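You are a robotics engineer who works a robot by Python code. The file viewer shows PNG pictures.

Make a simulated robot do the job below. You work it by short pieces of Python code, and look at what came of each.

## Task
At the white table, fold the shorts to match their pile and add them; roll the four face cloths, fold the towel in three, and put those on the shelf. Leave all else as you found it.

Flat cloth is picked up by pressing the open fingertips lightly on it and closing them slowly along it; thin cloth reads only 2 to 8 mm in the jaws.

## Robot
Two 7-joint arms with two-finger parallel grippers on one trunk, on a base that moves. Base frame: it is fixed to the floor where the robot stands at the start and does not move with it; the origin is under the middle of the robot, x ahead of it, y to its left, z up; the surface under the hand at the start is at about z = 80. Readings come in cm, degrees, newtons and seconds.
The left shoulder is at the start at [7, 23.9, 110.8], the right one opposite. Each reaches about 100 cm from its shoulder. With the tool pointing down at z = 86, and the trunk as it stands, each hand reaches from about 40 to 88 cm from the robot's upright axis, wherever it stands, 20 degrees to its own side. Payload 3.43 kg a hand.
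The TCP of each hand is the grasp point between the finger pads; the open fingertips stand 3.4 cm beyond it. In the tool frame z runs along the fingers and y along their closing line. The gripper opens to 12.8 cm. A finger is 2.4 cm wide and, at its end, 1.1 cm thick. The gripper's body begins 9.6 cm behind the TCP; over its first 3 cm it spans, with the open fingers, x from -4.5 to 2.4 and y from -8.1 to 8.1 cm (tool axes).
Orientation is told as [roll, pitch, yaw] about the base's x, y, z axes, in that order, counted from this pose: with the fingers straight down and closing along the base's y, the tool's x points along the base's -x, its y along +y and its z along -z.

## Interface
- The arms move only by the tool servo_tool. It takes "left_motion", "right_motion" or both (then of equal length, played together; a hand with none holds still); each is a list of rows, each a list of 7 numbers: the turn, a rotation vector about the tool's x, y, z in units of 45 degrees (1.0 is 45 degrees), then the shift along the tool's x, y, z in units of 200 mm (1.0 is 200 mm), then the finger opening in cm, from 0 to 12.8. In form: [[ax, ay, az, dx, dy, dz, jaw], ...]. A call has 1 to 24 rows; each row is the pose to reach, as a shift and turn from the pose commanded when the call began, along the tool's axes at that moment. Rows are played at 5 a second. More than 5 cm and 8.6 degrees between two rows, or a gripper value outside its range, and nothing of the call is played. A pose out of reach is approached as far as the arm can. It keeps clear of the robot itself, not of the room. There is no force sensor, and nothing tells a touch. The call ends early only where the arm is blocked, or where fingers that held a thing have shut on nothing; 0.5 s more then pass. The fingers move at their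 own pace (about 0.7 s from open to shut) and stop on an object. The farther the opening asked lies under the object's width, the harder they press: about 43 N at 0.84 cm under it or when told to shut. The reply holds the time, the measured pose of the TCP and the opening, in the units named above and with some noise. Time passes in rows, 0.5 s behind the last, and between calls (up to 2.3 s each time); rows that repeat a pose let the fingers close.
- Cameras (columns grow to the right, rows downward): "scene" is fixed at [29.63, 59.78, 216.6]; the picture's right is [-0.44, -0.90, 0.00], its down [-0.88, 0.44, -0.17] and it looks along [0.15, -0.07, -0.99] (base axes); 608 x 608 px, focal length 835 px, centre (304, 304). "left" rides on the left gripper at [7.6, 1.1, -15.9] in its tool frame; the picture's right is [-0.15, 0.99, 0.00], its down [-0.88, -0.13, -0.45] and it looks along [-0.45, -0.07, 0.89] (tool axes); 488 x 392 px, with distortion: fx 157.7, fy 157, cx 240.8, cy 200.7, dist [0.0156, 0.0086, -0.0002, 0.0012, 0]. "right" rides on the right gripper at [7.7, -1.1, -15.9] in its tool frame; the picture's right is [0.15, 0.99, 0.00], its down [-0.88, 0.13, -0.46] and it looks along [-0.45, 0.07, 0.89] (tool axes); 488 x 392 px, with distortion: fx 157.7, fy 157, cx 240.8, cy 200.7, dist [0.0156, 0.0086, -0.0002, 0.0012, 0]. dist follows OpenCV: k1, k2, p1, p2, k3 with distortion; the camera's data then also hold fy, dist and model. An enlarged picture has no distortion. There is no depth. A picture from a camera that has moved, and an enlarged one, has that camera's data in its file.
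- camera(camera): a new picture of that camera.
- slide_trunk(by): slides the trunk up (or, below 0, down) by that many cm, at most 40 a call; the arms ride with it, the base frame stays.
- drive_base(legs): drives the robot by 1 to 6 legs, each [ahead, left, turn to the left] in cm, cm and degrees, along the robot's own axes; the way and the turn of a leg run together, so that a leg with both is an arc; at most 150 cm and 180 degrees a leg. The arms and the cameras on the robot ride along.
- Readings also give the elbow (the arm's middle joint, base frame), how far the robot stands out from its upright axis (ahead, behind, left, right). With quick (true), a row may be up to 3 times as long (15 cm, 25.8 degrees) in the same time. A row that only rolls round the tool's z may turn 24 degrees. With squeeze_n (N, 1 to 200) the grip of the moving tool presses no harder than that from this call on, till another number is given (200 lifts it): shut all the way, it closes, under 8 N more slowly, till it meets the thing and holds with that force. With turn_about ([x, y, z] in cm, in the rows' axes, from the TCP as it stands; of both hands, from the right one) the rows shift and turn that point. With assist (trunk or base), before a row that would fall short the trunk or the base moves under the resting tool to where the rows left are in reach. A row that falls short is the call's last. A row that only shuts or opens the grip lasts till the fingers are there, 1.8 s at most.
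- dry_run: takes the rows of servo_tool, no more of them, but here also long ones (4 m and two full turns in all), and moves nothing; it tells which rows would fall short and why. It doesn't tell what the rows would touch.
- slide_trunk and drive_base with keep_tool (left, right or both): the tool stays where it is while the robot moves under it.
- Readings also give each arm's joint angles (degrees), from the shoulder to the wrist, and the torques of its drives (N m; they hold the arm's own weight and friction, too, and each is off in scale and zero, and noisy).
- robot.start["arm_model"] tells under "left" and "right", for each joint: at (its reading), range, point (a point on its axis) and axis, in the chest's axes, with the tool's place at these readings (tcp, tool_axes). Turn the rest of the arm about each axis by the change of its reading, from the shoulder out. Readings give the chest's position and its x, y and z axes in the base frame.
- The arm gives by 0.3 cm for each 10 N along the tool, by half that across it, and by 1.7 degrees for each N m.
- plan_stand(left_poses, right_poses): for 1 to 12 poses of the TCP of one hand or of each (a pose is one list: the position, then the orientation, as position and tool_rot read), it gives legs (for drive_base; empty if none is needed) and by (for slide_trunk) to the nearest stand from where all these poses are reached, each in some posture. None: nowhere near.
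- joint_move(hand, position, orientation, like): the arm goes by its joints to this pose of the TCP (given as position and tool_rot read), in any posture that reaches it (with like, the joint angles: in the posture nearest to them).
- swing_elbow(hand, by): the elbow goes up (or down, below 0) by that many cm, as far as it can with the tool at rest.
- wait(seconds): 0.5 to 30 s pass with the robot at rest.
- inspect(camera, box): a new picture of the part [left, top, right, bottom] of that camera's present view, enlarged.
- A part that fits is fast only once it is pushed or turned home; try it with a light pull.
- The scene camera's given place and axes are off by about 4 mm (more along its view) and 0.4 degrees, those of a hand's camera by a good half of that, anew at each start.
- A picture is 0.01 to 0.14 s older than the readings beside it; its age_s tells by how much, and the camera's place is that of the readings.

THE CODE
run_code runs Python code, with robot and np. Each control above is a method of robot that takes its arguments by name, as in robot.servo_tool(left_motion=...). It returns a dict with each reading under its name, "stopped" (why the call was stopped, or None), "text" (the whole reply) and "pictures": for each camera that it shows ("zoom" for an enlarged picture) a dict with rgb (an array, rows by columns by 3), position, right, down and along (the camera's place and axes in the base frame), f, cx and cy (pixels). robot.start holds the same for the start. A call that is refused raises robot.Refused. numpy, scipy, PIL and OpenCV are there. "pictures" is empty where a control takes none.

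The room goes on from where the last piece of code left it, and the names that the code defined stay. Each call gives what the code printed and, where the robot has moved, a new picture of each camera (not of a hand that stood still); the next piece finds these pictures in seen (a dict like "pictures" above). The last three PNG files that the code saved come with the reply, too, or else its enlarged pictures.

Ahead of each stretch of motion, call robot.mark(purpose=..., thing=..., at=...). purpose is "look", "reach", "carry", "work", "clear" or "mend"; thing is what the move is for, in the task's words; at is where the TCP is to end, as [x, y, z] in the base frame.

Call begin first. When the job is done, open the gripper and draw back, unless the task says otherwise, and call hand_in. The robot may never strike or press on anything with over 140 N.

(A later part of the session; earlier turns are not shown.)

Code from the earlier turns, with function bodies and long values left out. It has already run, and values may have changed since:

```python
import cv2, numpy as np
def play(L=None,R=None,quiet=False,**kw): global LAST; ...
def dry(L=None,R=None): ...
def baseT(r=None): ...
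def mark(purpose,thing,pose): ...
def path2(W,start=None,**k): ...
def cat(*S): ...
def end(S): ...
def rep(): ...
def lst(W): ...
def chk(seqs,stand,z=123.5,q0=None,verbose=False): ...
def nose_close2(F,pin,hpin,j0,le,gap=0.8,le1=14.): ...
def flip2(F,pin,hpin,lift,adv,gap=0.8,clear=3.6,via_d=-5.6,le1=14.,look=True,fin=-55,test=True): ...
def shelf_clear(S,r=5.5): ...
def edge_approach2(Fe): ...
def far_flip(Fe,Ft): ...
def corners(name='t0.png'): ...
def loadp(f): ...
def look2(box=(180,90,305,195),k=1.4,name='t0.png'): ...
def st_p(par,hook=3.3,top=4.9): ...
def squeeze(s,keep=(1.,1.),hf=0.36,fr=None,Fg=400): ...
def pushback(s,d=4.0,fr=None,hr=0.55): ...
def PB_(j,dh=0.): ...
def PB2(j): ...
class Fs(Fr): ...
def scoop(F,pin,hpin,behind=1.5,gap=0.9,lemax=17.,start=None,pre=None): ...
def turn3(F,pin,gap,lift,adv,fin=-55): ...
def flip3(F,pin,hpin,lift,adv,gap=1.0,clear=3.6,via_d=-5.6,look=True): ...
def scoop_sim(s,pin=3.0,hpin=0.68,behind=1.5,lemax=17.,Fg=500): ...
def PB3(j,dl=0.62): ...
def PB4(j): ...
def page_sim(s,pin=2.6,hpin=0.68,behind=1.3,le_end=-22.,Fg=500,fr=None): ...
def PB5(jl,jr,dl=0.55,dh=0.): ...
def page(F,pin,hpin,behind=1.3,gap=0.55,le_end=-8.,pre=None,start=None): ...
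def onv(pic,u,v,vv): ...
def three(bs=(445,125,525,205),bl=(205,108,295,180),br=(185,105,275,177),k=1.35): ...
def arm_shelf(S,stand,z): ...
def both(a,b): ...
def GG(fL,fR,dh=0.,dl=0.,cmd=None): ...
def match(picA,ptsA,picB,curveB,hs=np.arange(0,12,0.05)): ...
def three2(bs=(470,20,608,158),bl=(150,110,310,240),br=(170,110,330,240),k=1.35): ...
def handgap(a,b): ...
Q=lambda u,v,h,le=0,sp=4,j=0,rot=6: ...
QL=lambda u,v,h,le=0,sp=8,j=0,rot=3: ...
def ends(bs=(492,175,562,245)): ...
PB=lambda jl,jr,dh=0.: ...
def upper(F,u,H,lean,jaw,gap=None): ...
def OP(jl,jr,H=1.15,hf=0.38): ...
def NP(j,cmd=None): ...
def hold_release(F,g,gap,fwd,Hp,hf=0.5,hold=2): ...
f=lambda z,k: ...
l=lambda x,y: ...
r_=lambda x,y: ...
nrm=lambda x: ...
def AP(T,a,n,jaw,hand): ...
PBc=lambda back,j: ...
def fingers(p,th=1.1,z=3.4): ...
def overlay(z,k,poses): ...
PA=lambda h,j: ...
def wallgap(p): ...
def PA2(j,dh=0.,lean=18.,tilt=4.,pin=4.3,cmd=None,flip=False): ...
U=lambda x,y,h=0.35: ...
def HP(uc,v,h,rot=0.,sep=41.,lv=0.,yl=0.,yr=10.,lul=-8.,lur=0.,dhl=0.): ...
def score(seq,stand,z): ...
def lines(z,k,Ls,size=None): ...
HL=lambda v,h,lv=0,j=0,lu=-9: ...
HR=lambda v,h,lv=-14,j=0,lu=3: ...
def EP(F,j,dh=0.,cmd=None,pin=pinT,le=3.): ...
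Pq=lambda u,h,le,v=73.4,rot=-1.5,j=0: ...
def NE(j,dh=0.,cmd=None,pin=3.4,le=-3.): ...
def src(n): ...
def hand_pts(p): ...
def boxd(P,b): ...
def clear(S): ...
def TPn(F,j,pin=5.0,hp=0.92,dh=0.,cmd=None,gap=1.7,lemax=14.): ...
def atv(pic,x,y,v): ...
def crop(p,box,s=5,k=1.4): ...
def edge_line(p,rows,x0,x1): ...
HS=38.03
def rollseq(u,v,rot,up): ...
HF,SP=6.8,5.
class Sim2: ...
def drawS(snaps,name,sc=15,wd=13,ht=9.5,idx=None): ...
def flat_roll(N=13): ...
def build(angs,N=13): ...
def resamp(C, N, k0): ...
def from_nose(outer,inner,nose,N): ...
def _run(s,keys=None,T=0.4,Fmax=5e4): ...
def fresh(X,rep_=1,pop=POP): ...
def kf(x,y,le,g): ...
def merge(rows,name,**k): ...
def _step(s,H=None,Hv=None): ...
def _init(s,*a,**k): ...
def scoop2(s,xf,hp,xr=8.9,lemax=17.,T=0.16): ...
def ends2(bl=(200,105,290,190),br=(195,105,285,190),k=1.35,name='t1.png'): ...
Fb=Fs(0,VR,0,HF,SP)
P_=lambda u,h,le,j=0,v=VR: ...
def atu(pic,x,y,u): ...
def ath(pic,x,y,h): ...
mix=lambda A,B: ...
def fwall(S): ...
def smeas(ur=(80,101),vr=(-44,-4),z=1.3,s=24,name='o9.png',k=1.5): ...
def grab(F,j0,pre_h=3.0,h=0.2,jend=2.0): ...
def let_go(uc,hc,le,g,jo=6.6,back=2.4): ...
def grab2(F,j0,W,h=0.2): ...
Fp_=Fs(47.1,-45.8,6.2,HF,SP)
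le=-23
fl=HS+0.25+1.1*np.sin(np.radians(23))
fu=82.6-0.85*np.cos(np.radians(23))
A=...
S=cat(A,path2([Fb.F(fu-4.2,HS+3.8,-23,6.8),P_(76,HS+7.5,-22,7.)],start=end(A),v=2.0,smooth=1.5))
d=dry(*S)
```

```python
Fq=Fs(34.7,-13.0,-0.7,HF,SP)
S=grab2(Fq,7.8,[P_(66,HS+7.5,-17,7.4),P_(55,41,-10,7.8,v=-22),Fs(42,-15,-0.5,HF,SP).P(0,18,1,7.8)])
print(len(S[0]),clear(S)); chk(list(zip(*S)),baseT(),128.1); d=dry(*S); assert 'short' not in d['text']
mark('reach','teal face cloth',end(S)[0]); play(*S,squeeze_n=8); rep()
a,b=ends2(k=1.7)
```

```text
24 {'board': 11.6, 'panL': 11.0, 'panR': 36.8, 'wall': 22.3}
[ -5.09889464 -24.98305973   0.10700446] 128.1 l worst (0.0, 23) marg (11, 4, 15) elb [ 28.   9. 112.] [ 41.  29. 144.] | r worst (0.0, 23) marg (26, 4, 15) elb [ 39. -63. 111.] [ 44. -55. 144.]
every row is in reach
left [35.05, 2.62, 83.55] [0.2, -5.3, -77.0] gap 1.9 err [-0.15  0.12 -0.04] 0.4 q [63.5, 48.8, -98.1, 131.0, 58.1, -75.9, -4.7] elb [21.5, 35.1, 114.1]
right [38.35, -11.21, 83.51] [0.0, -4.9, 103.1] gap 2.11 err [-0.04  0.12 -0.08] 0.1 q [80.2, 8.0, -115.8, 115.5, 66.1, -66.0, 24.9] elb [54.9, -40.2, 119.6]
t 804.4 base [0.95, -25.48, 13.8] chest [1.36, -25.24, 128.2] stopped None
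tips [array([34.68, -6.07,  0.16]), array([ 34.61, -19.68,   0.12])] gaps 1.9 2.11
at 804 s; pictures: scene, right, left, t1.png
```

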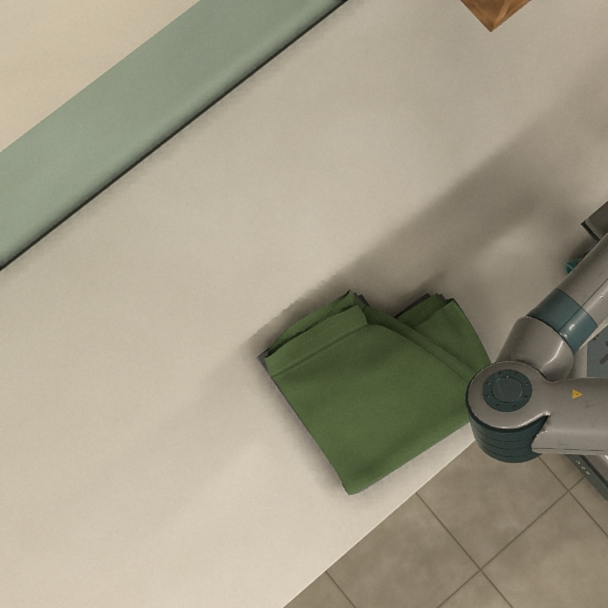

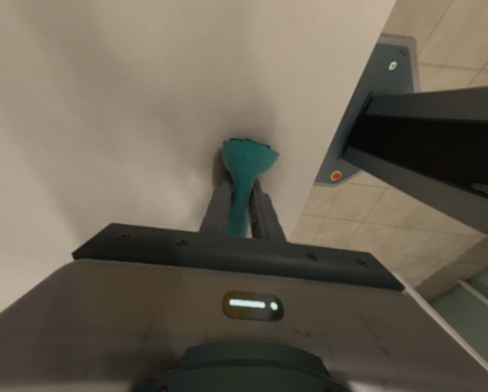

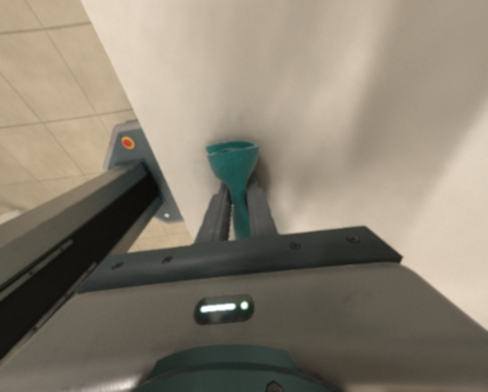

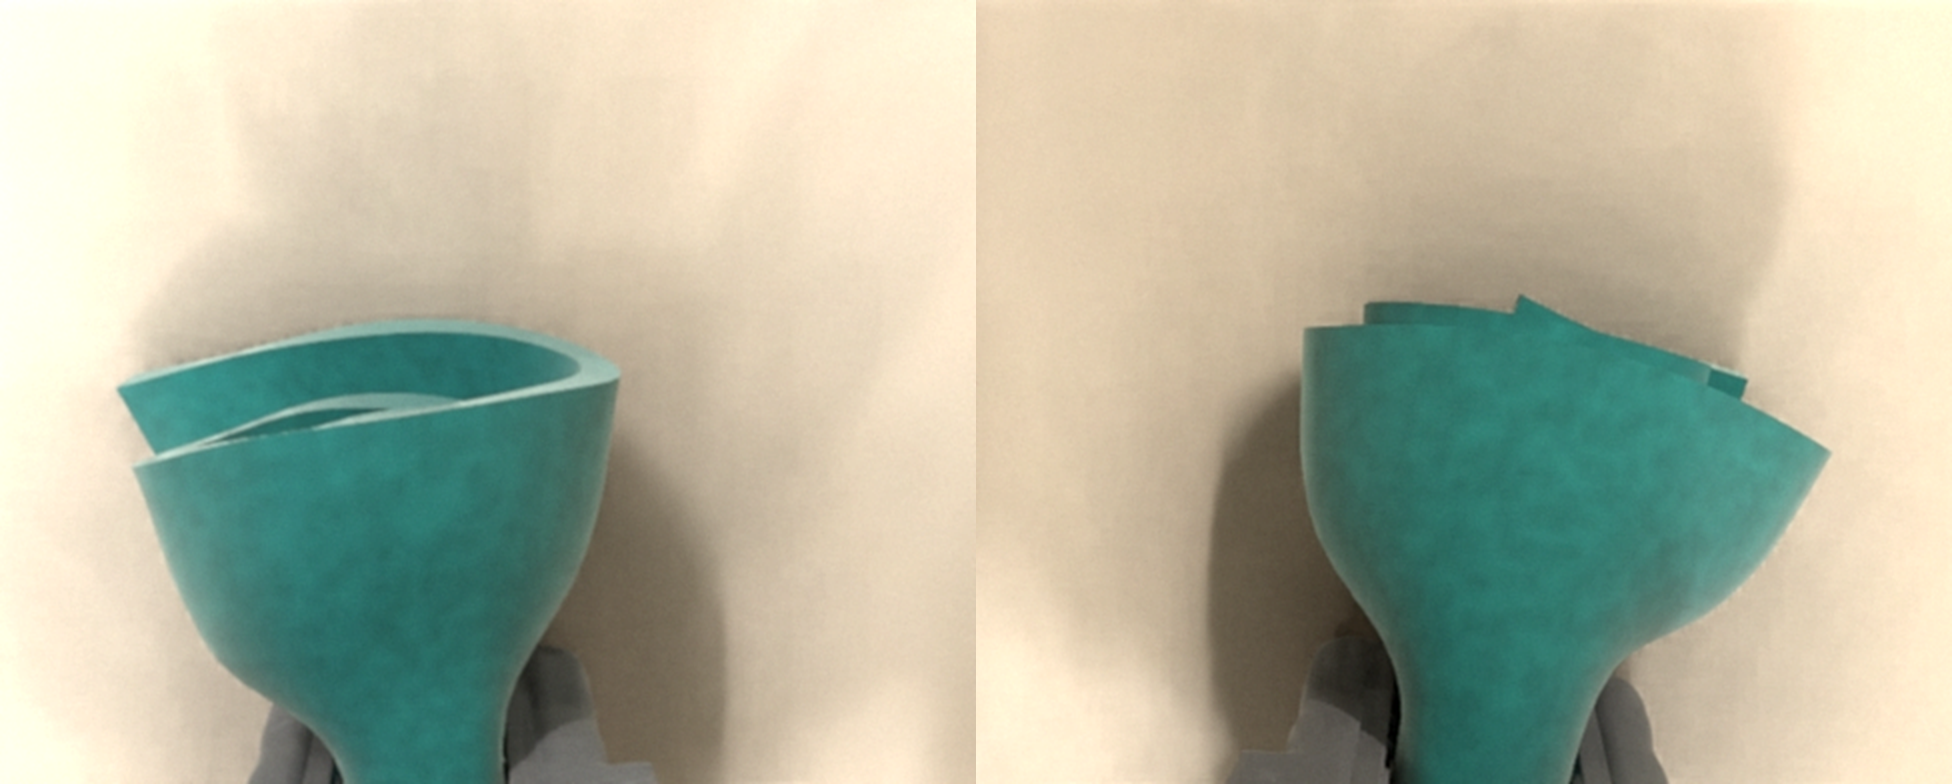

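```python
A=path2([Fq.P(1,5,0,0),Fs(44,-15.5,-0.5,HF,SP).P(0,17,-2,0),Fs(53.5,-21,0,HF,SP).P(0,33,-7,0),P_(58.5,HS+1.7,-8),P_(63,HS+1.4,-9)],v=3.6,smooth=3)
S=cat(A,path2([P_(70,HS+1.2,-14),P_(77.2,HS+1.25,-22)],start=end(A),v=2.4,smooth=2))
print(len(S[0]),clear(S)); d=dry(*S); assert 'short' not in d['text']
mark('carry','teal face cloth',end(S)[0]); play(*S); rep()
a,b=ends2((200,95,340,208),(145,95,285,208),k=1.6)
```

```text
23 {'board': 7.9, 'panL': 8.0, 'panR': 34.6, 'wall': 18.2}
every row is in reach
left [77.83, 1.41, 122.38] [22.0, -4.3, -78.4] gap 1.66 err [ 0.01  0.05 -0.04] 0.4 q [100.7, 16.6, -82.7, 65.8, 81.4, -85.5, -41.8] elb [40.0, 18.0, 136.4]
right [81.2, -12.36, 122.36] [-21.8, -4.5, 105.7] gap 1.82 err [ 0.02  0.07 -0.06] 0.3 q [107.7, 14.4, -97.4, 64.1, 93.2, -76.8, -41.0] elb [54.4, -44.9, 140.8]
t 810.5 base [0.95, -25.48, 13.8] chest [1.63, -25.32, 128.22] stopped None
tips [array([ 77.22, -17.34,  39.24]), array([ 77.22, -30.94,  39.21])] gaps 1.66 1.82
at 811 s; pictures: scene, right, left, t1.png
```

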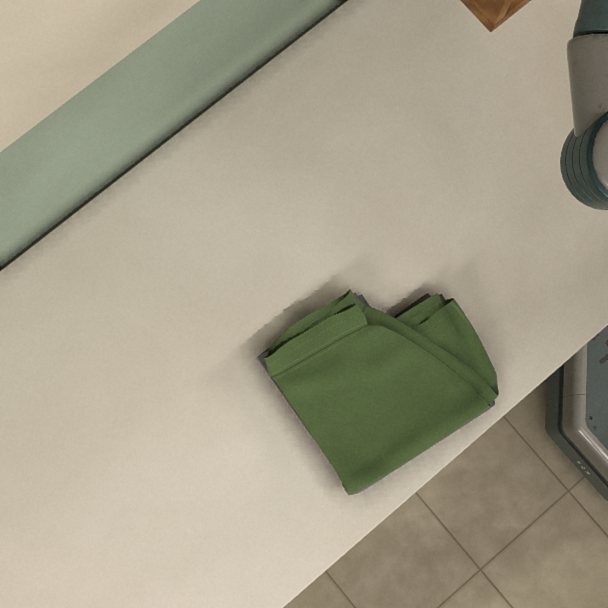

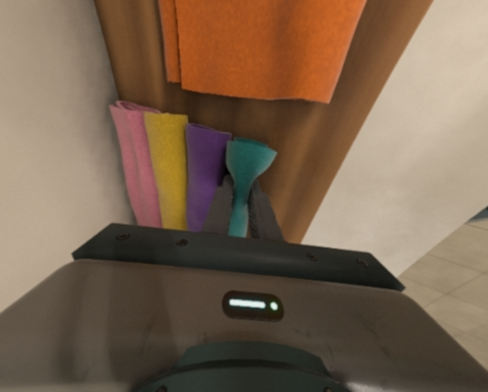

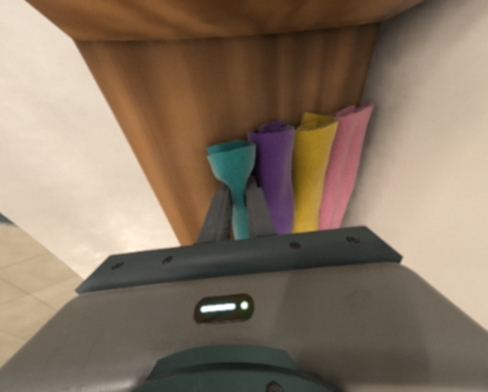

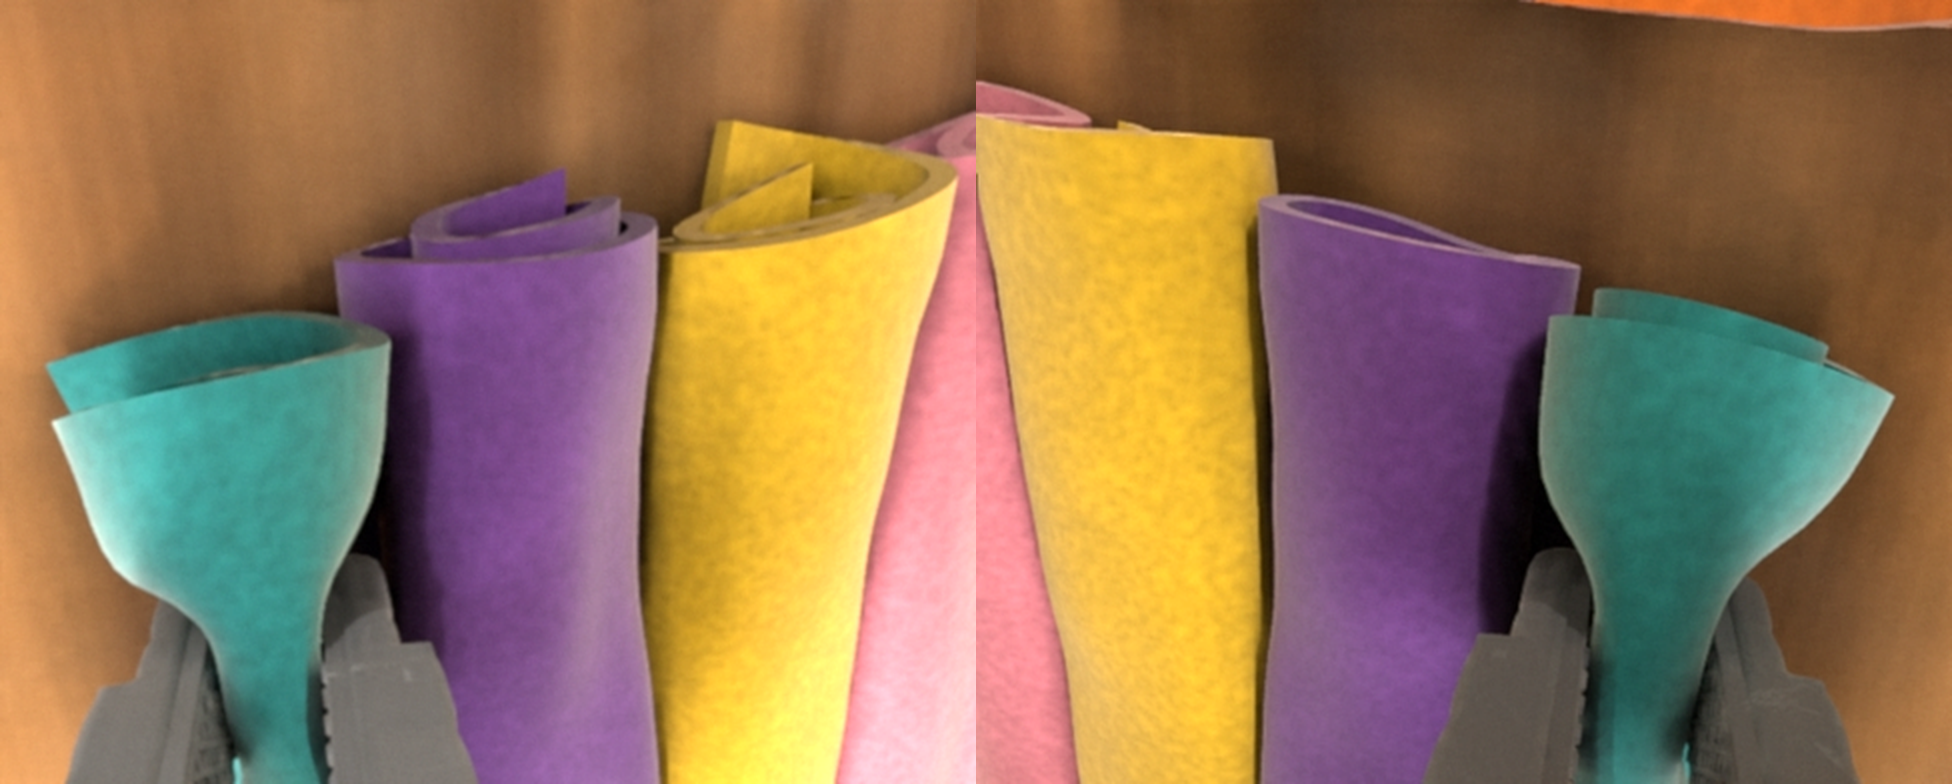

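```python
FL=lambda le:HS+0.25+1.1*np.sin(np.radians(abs(le))); fu=77.2-0.87*np.cos(np.radians(22))
S=lst([Fb.F(fu-0.7,FL(22)+0.1,-22,2.6),Fb.F(fu-1.5,FL(22),-22,3.8),Fb.F(fu-2.2,FL(23),-23,5.1),Fb.F(fu-2.8,FL(25),-25,6.6),Fb.F(fu-3.3,FL(27),-27,8.0),Fb.F(fu-3.5,FL(29),-29,9.4),Fb.F(fu-3.5,FL(29),-29,9.4)])
print(len(S[0]),clear(S),fwall(S)); d=dry(*S); assert 'short' not in d['text']
mark('clear','teal face cloth',end(S)[0]); play(*S,squeeze_n=12); rep()
smeas(z=1.0,ur=(70,101))
a,b=ends2((190,90,350,218),(135,90,295,218),k=1.6)
```

```text
7 {'board': 6.8, 'panL': 8.0, 'panR': 34.6, 'wall': 18.5} (np.float64(15.97), np.float64(0.15))
every row is in reach
left [77.29, 1.34, 123.89] [28.9, -4.5, -78.9] gap 9.41 err [ 0.02  0.12 -0.16] 0.3 q [101.1, 19.9, -82.6, 74.4, 76.5, -82.4, -36.4] elb [38.8, 20.2, 136.6]
right [80.61, -12.45, 123.88] [-29.0, -4.5, 105.9] gap 9.34 err [-0.02  0.12 -0.17] 0.3 q [109.5, 17.6, -97.9, 73.3, 87.0, -72.7, -33.6] elb [54.2, -47.4, 141.7]
t 812.4 base [0.93, -25.49, 13.8] chest [1.61, -25.3, 128.21] stopped None
tips [array([ 77.04, -17.3 ,  40.92]), array([ 77.01, -30.88,  40.92])] gaps 9.41 9.34
at 812 s; pictures: scene, right, left, o9.png, t1.png
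```

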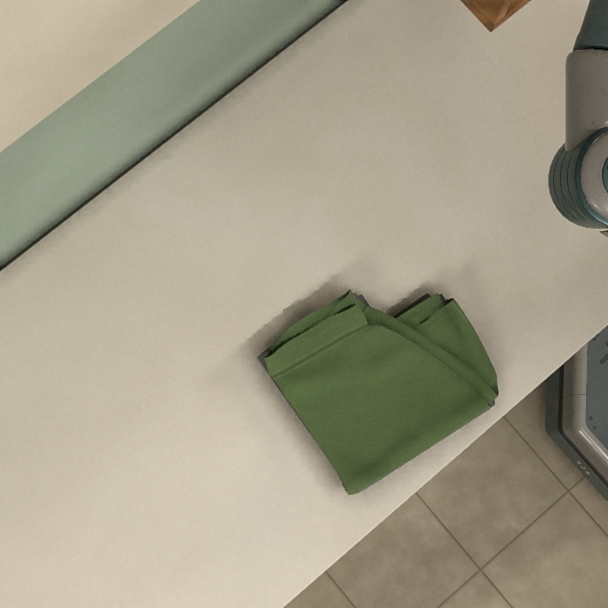

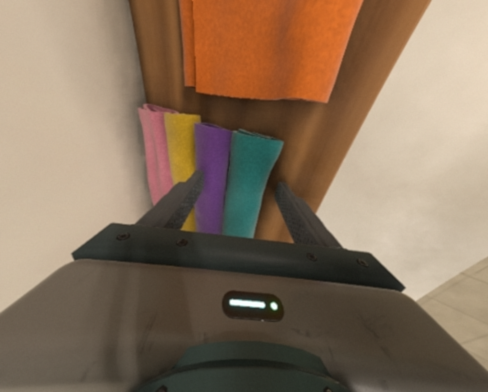

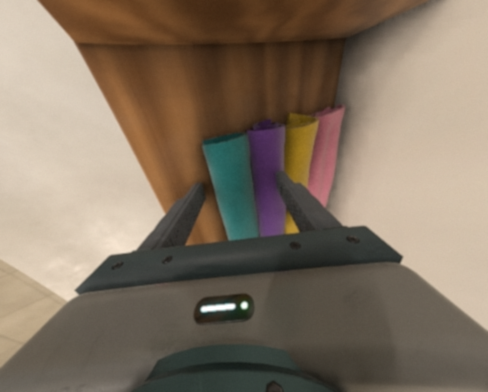

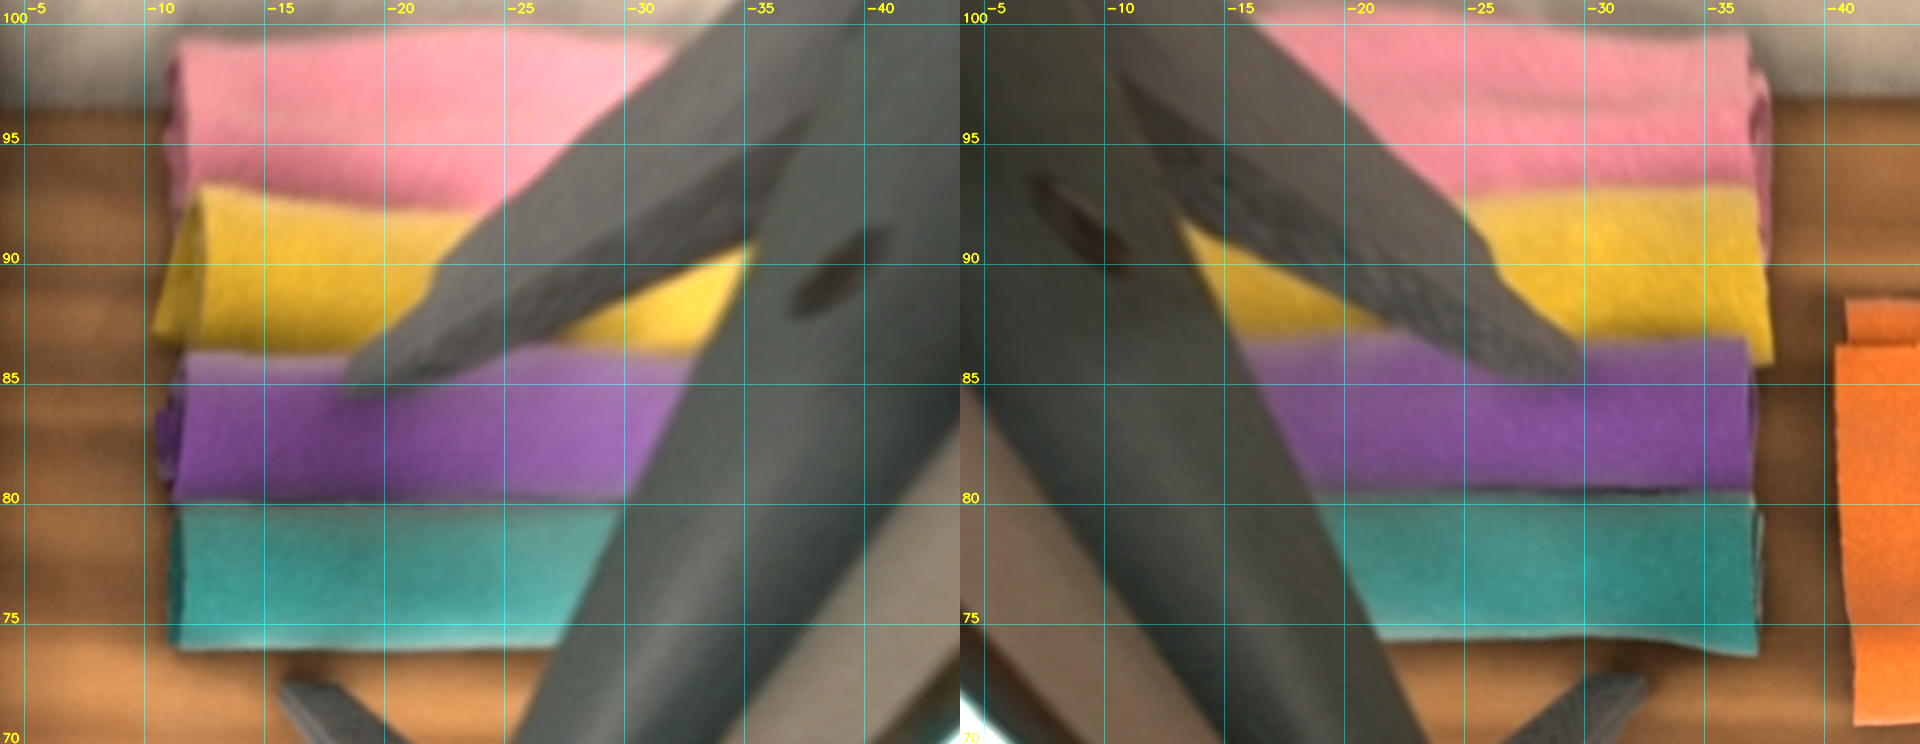

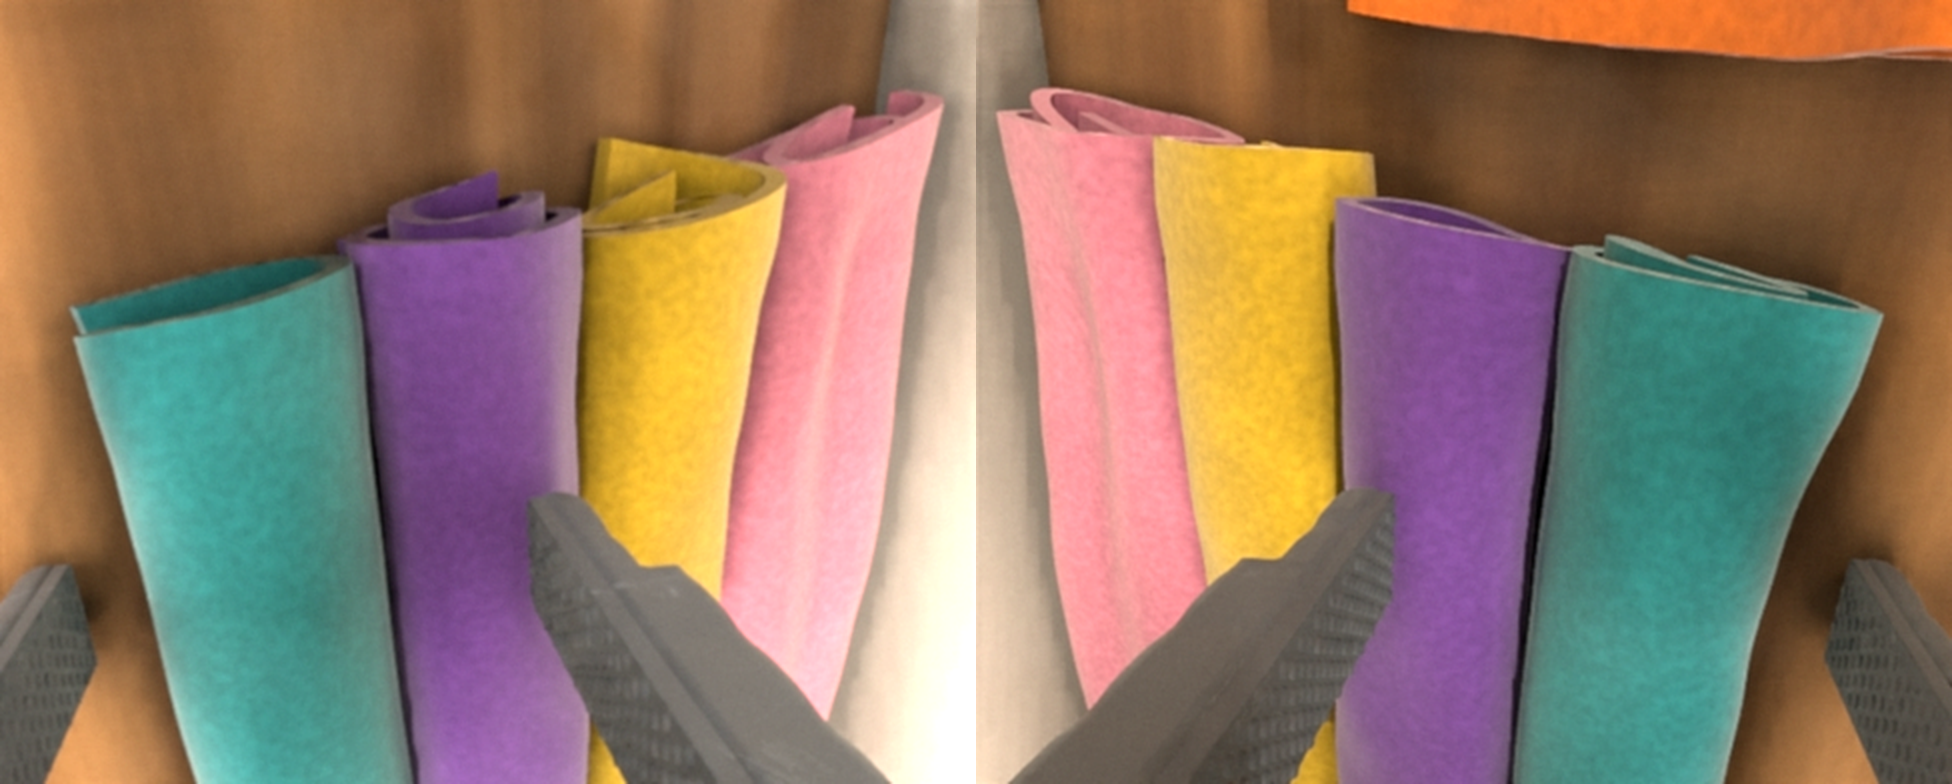

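```python
S=path2([Fb.F(76.6,FL(29),-29,9.4)],n=6)
print(len(S[0]),clear(S),fwall(S)); d=dry(*S); assert 'short' not in d['text']
mark('work','four face cloths',end(S)[0]); play(*S); rep()
smeas(z=1.0,ur=(70,101))
a,b=ends2((190,90,350,218),(135,90,295,218),k=1.6)
```

```text
6 {'board': 6.8, 'panL': 8.5, 'panR': 34.7, 'wall': 15.1} (np.float64(12.27), np.float64(0.16))
every row is in reach
left [80.84, 2.16, 123.91] [28.8, -4.5, -78.9] gap 9.41 err [-0.03  0.06 -0.14] 0.4 q [100.6, 16.0, -82.0, 63.8, 76.5, -80.9, -43.2] elb [40.2, 17.6, 136.5]
right [84.2, -11.65, 123.89] [-28.9, -4.6, 105.9] gap 9.34 err [-0.03  0.04 -0.16] 0.4 q [107.5, 13.9, -96.7, 62.5, 87.7, -72.5, -40.8] elb [54.5, -44.6, 140.7]
t 813.9 base [0.96, -25.48, 13.8] chest [1.64, -25.31, 128.22] stopped None
tips [array([ 80.68, -17.35,  40.94]), array([ 80.68, -30.95,  40.92])] gaps 9.41 9.34
at 814 s; pictures: scene, right, left, o9.png, t1.png
```

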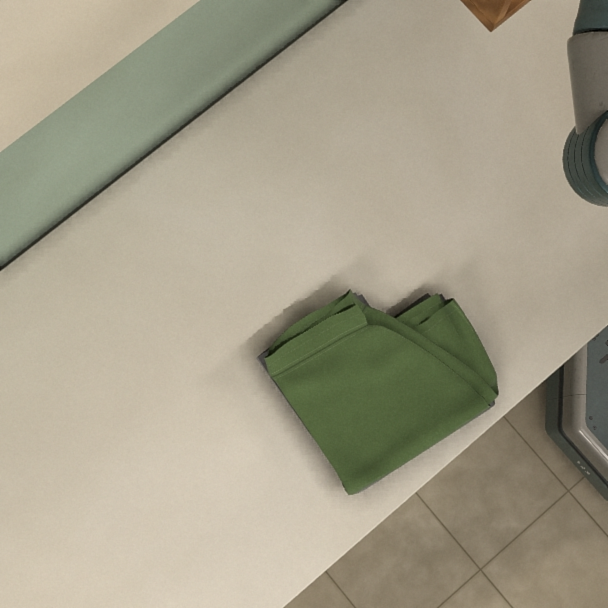

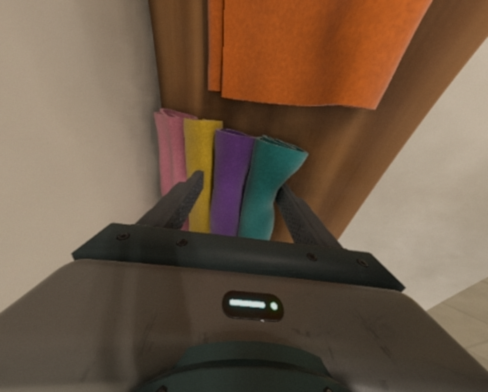

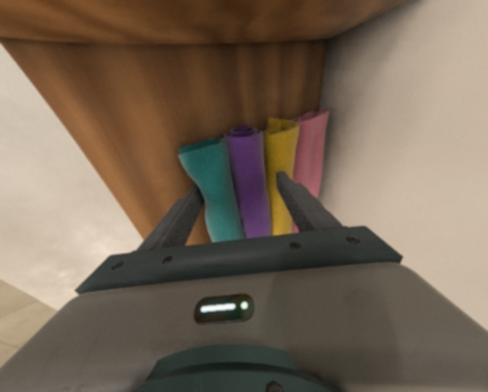

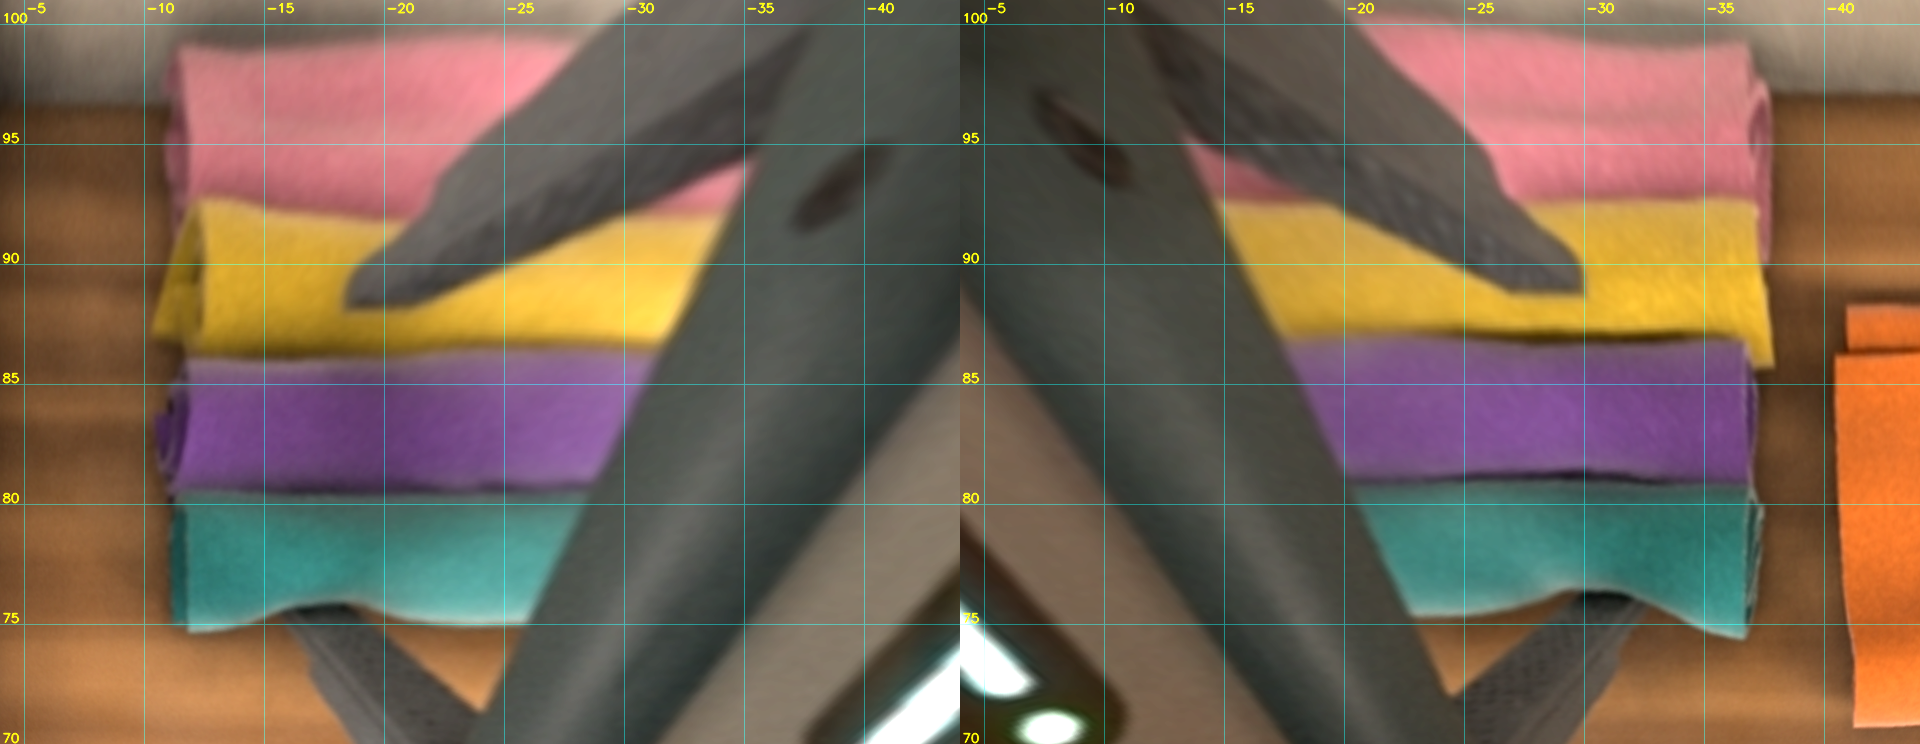

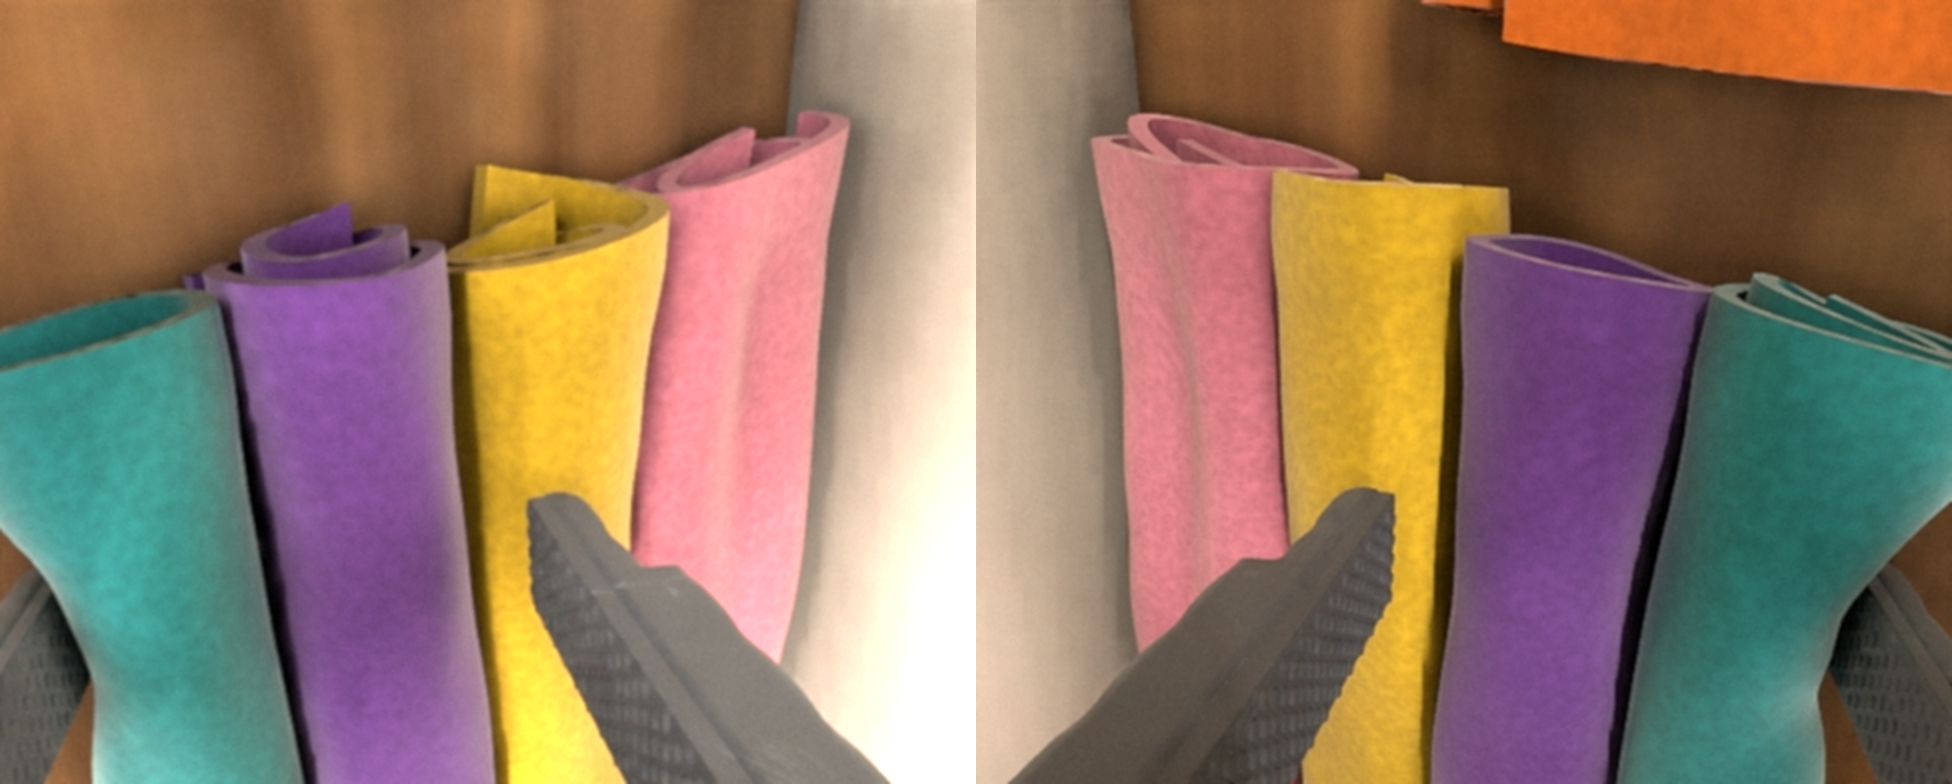

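```python
S=path2([Fb.F(78.9,FL(29),-29,10.2)],n=5)
print(len(S[0]),clear(S),fwall(S)); d=dry(*S); assert 'short' not in d['text']
mark('work','four face cloths',end(S)[0]); play(*S); rep()
smeas(z=1.0,ur=(70,101))
a,b=ends2((175,90,335,218),(150,90,310,218),k=1.6)
```

```text
5 {'board': 6.8, 'panL': 8.5, 'panR': 34.7, 'wall': 12.1} (np.float64(9.27), np.float64(0.16))
every row is in reach
left [83.44, 2.83, 124.13] [29.1, -4.5, -78.4] gap 10.3 err [-0.    0.1  -0.12] 0.4 q [100.6, 12.5, -81.6, 54.7, 76.4, -79.6, -48.2] elb [41.2, 15.2, 136.5]
right [86.74, -10.96, 124.15] [-29.1, -4.2, 105.9] gap 10.06 err [-0.06  0.1  -0.1 ] 0.3 q [107.1, 10.2, -97.5, 53.0, 89.7, -71.8, -46.9] elb [54.3, -41.7, 140.3]
t 815.7 base [0.95, -25.48, 13.8] chest [1.63, -25.3, 128.15] stopped None
tips [array([ 83.38, -17.3 ,  41.17]), array([ 83.32, -30.9 ,  41.19])] gaps 10.3 10.06
at 816 s; pictures: scene, right, left, o9.png, t1.png
```

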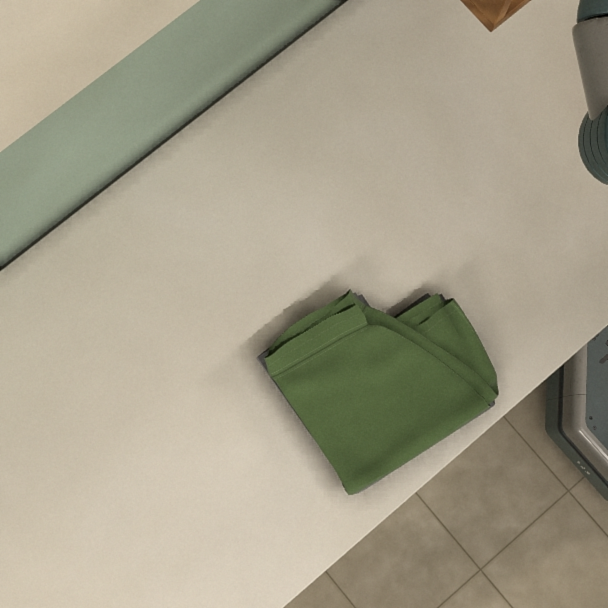

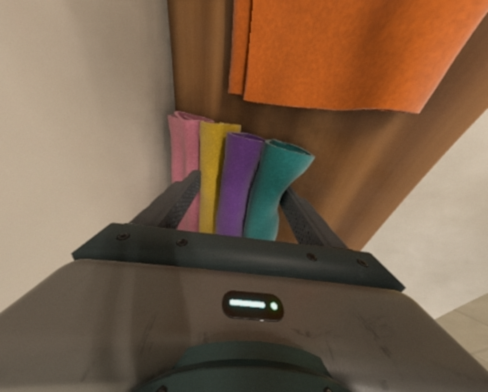

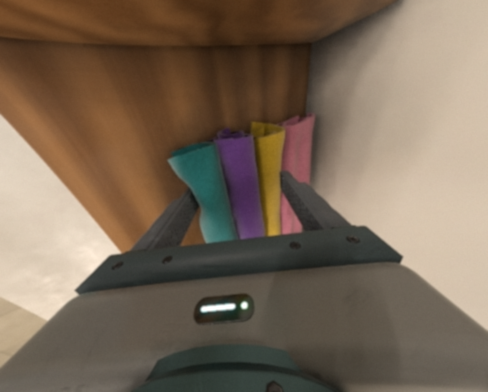

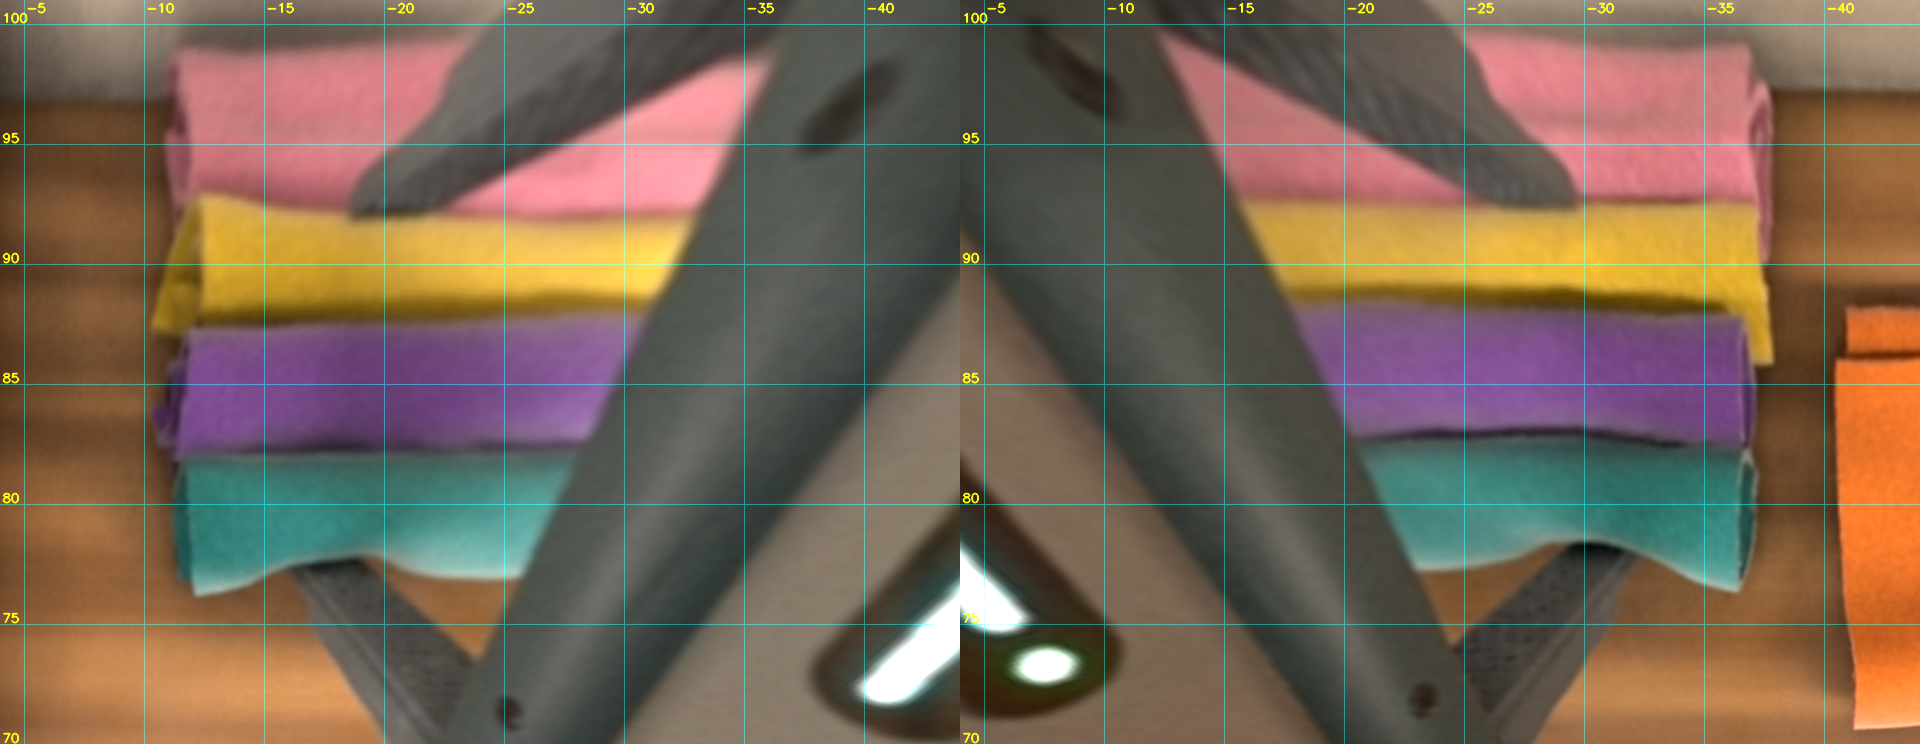

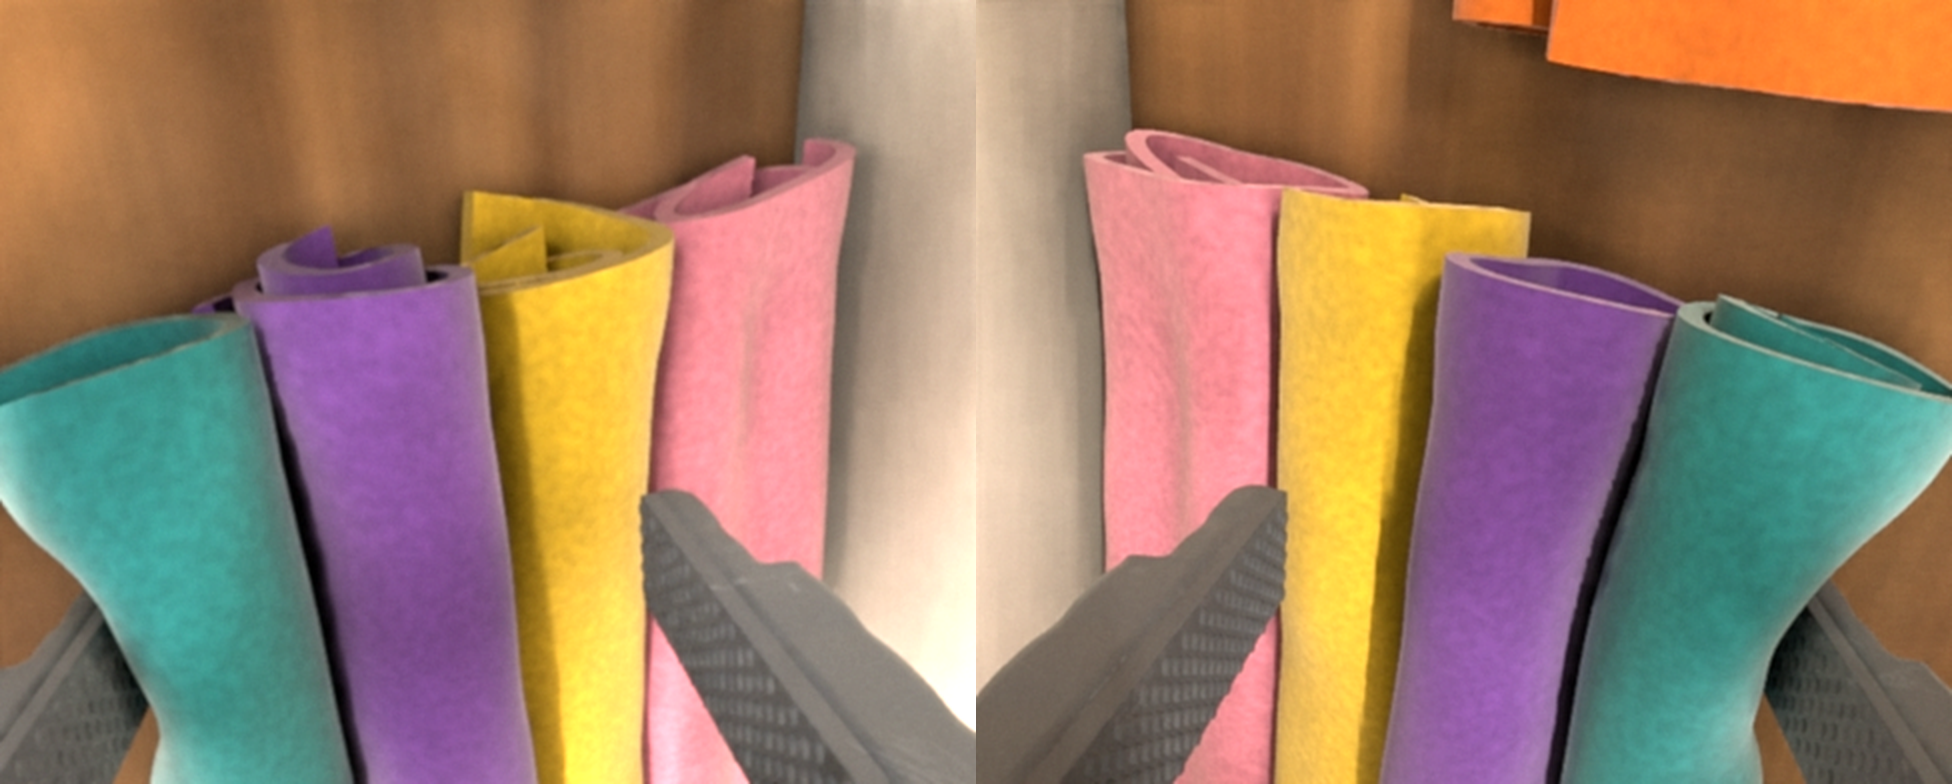

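```python
S=path2([Fb.F(73.5,FL(29)+0.1,-29,10.2),Fb.F(71.5,HS+4,-27,10.2)],v=1.3,smooth=1)
print(len(S[0]),clear(S),fwall(S)); d=dry(*S); assert 'short' not in d['text']
mark('clear','four face cloths',end(S)[0]); play(*S); rep()
smeas(z=1.0,ur=(70,101))
a,b=ends2((200,85,350,205),(135,85,285,205),k=1.6)
```

```text
8 {'board': 6.8, 'panL': 8.7, 'panR': 34.8, 'wall': 13.1} (np.float64(10.26), np.float64(0.18))
every row is in reach
left [76.41, 1.07, 127.25] [27.3, -4.4, -78.5] gap 10.3 err [-0.03  0.05 -0.11] 0.2 q [103.8, 18.9, -81.4, 72.3, 79.4, -86.0, -37.5] elb [38.71, 19.4, 138.6]
right [79.74, -12.74, 127.21] [-27.0, -4.5, 106.0] gap 10.06 err [-0.06  0.03 -0.15] 0.1 q [111.9, 16.9, -96.7, 70.9, 90.9, -76.4, -36.3] elb [53.5, -47.1, 143.5]
t 817.8 base [0.95, -25.48, 13.8] chest [1.6, -25.31, 128.19] stopped None
tips [array([ 76.04, -17.34,  44.24]), array([ 75.99, -30.95,  44.19])] gaps 10.3 10.06
at 818 s; pictures: scene, right, left, o9.png, t1.png
```

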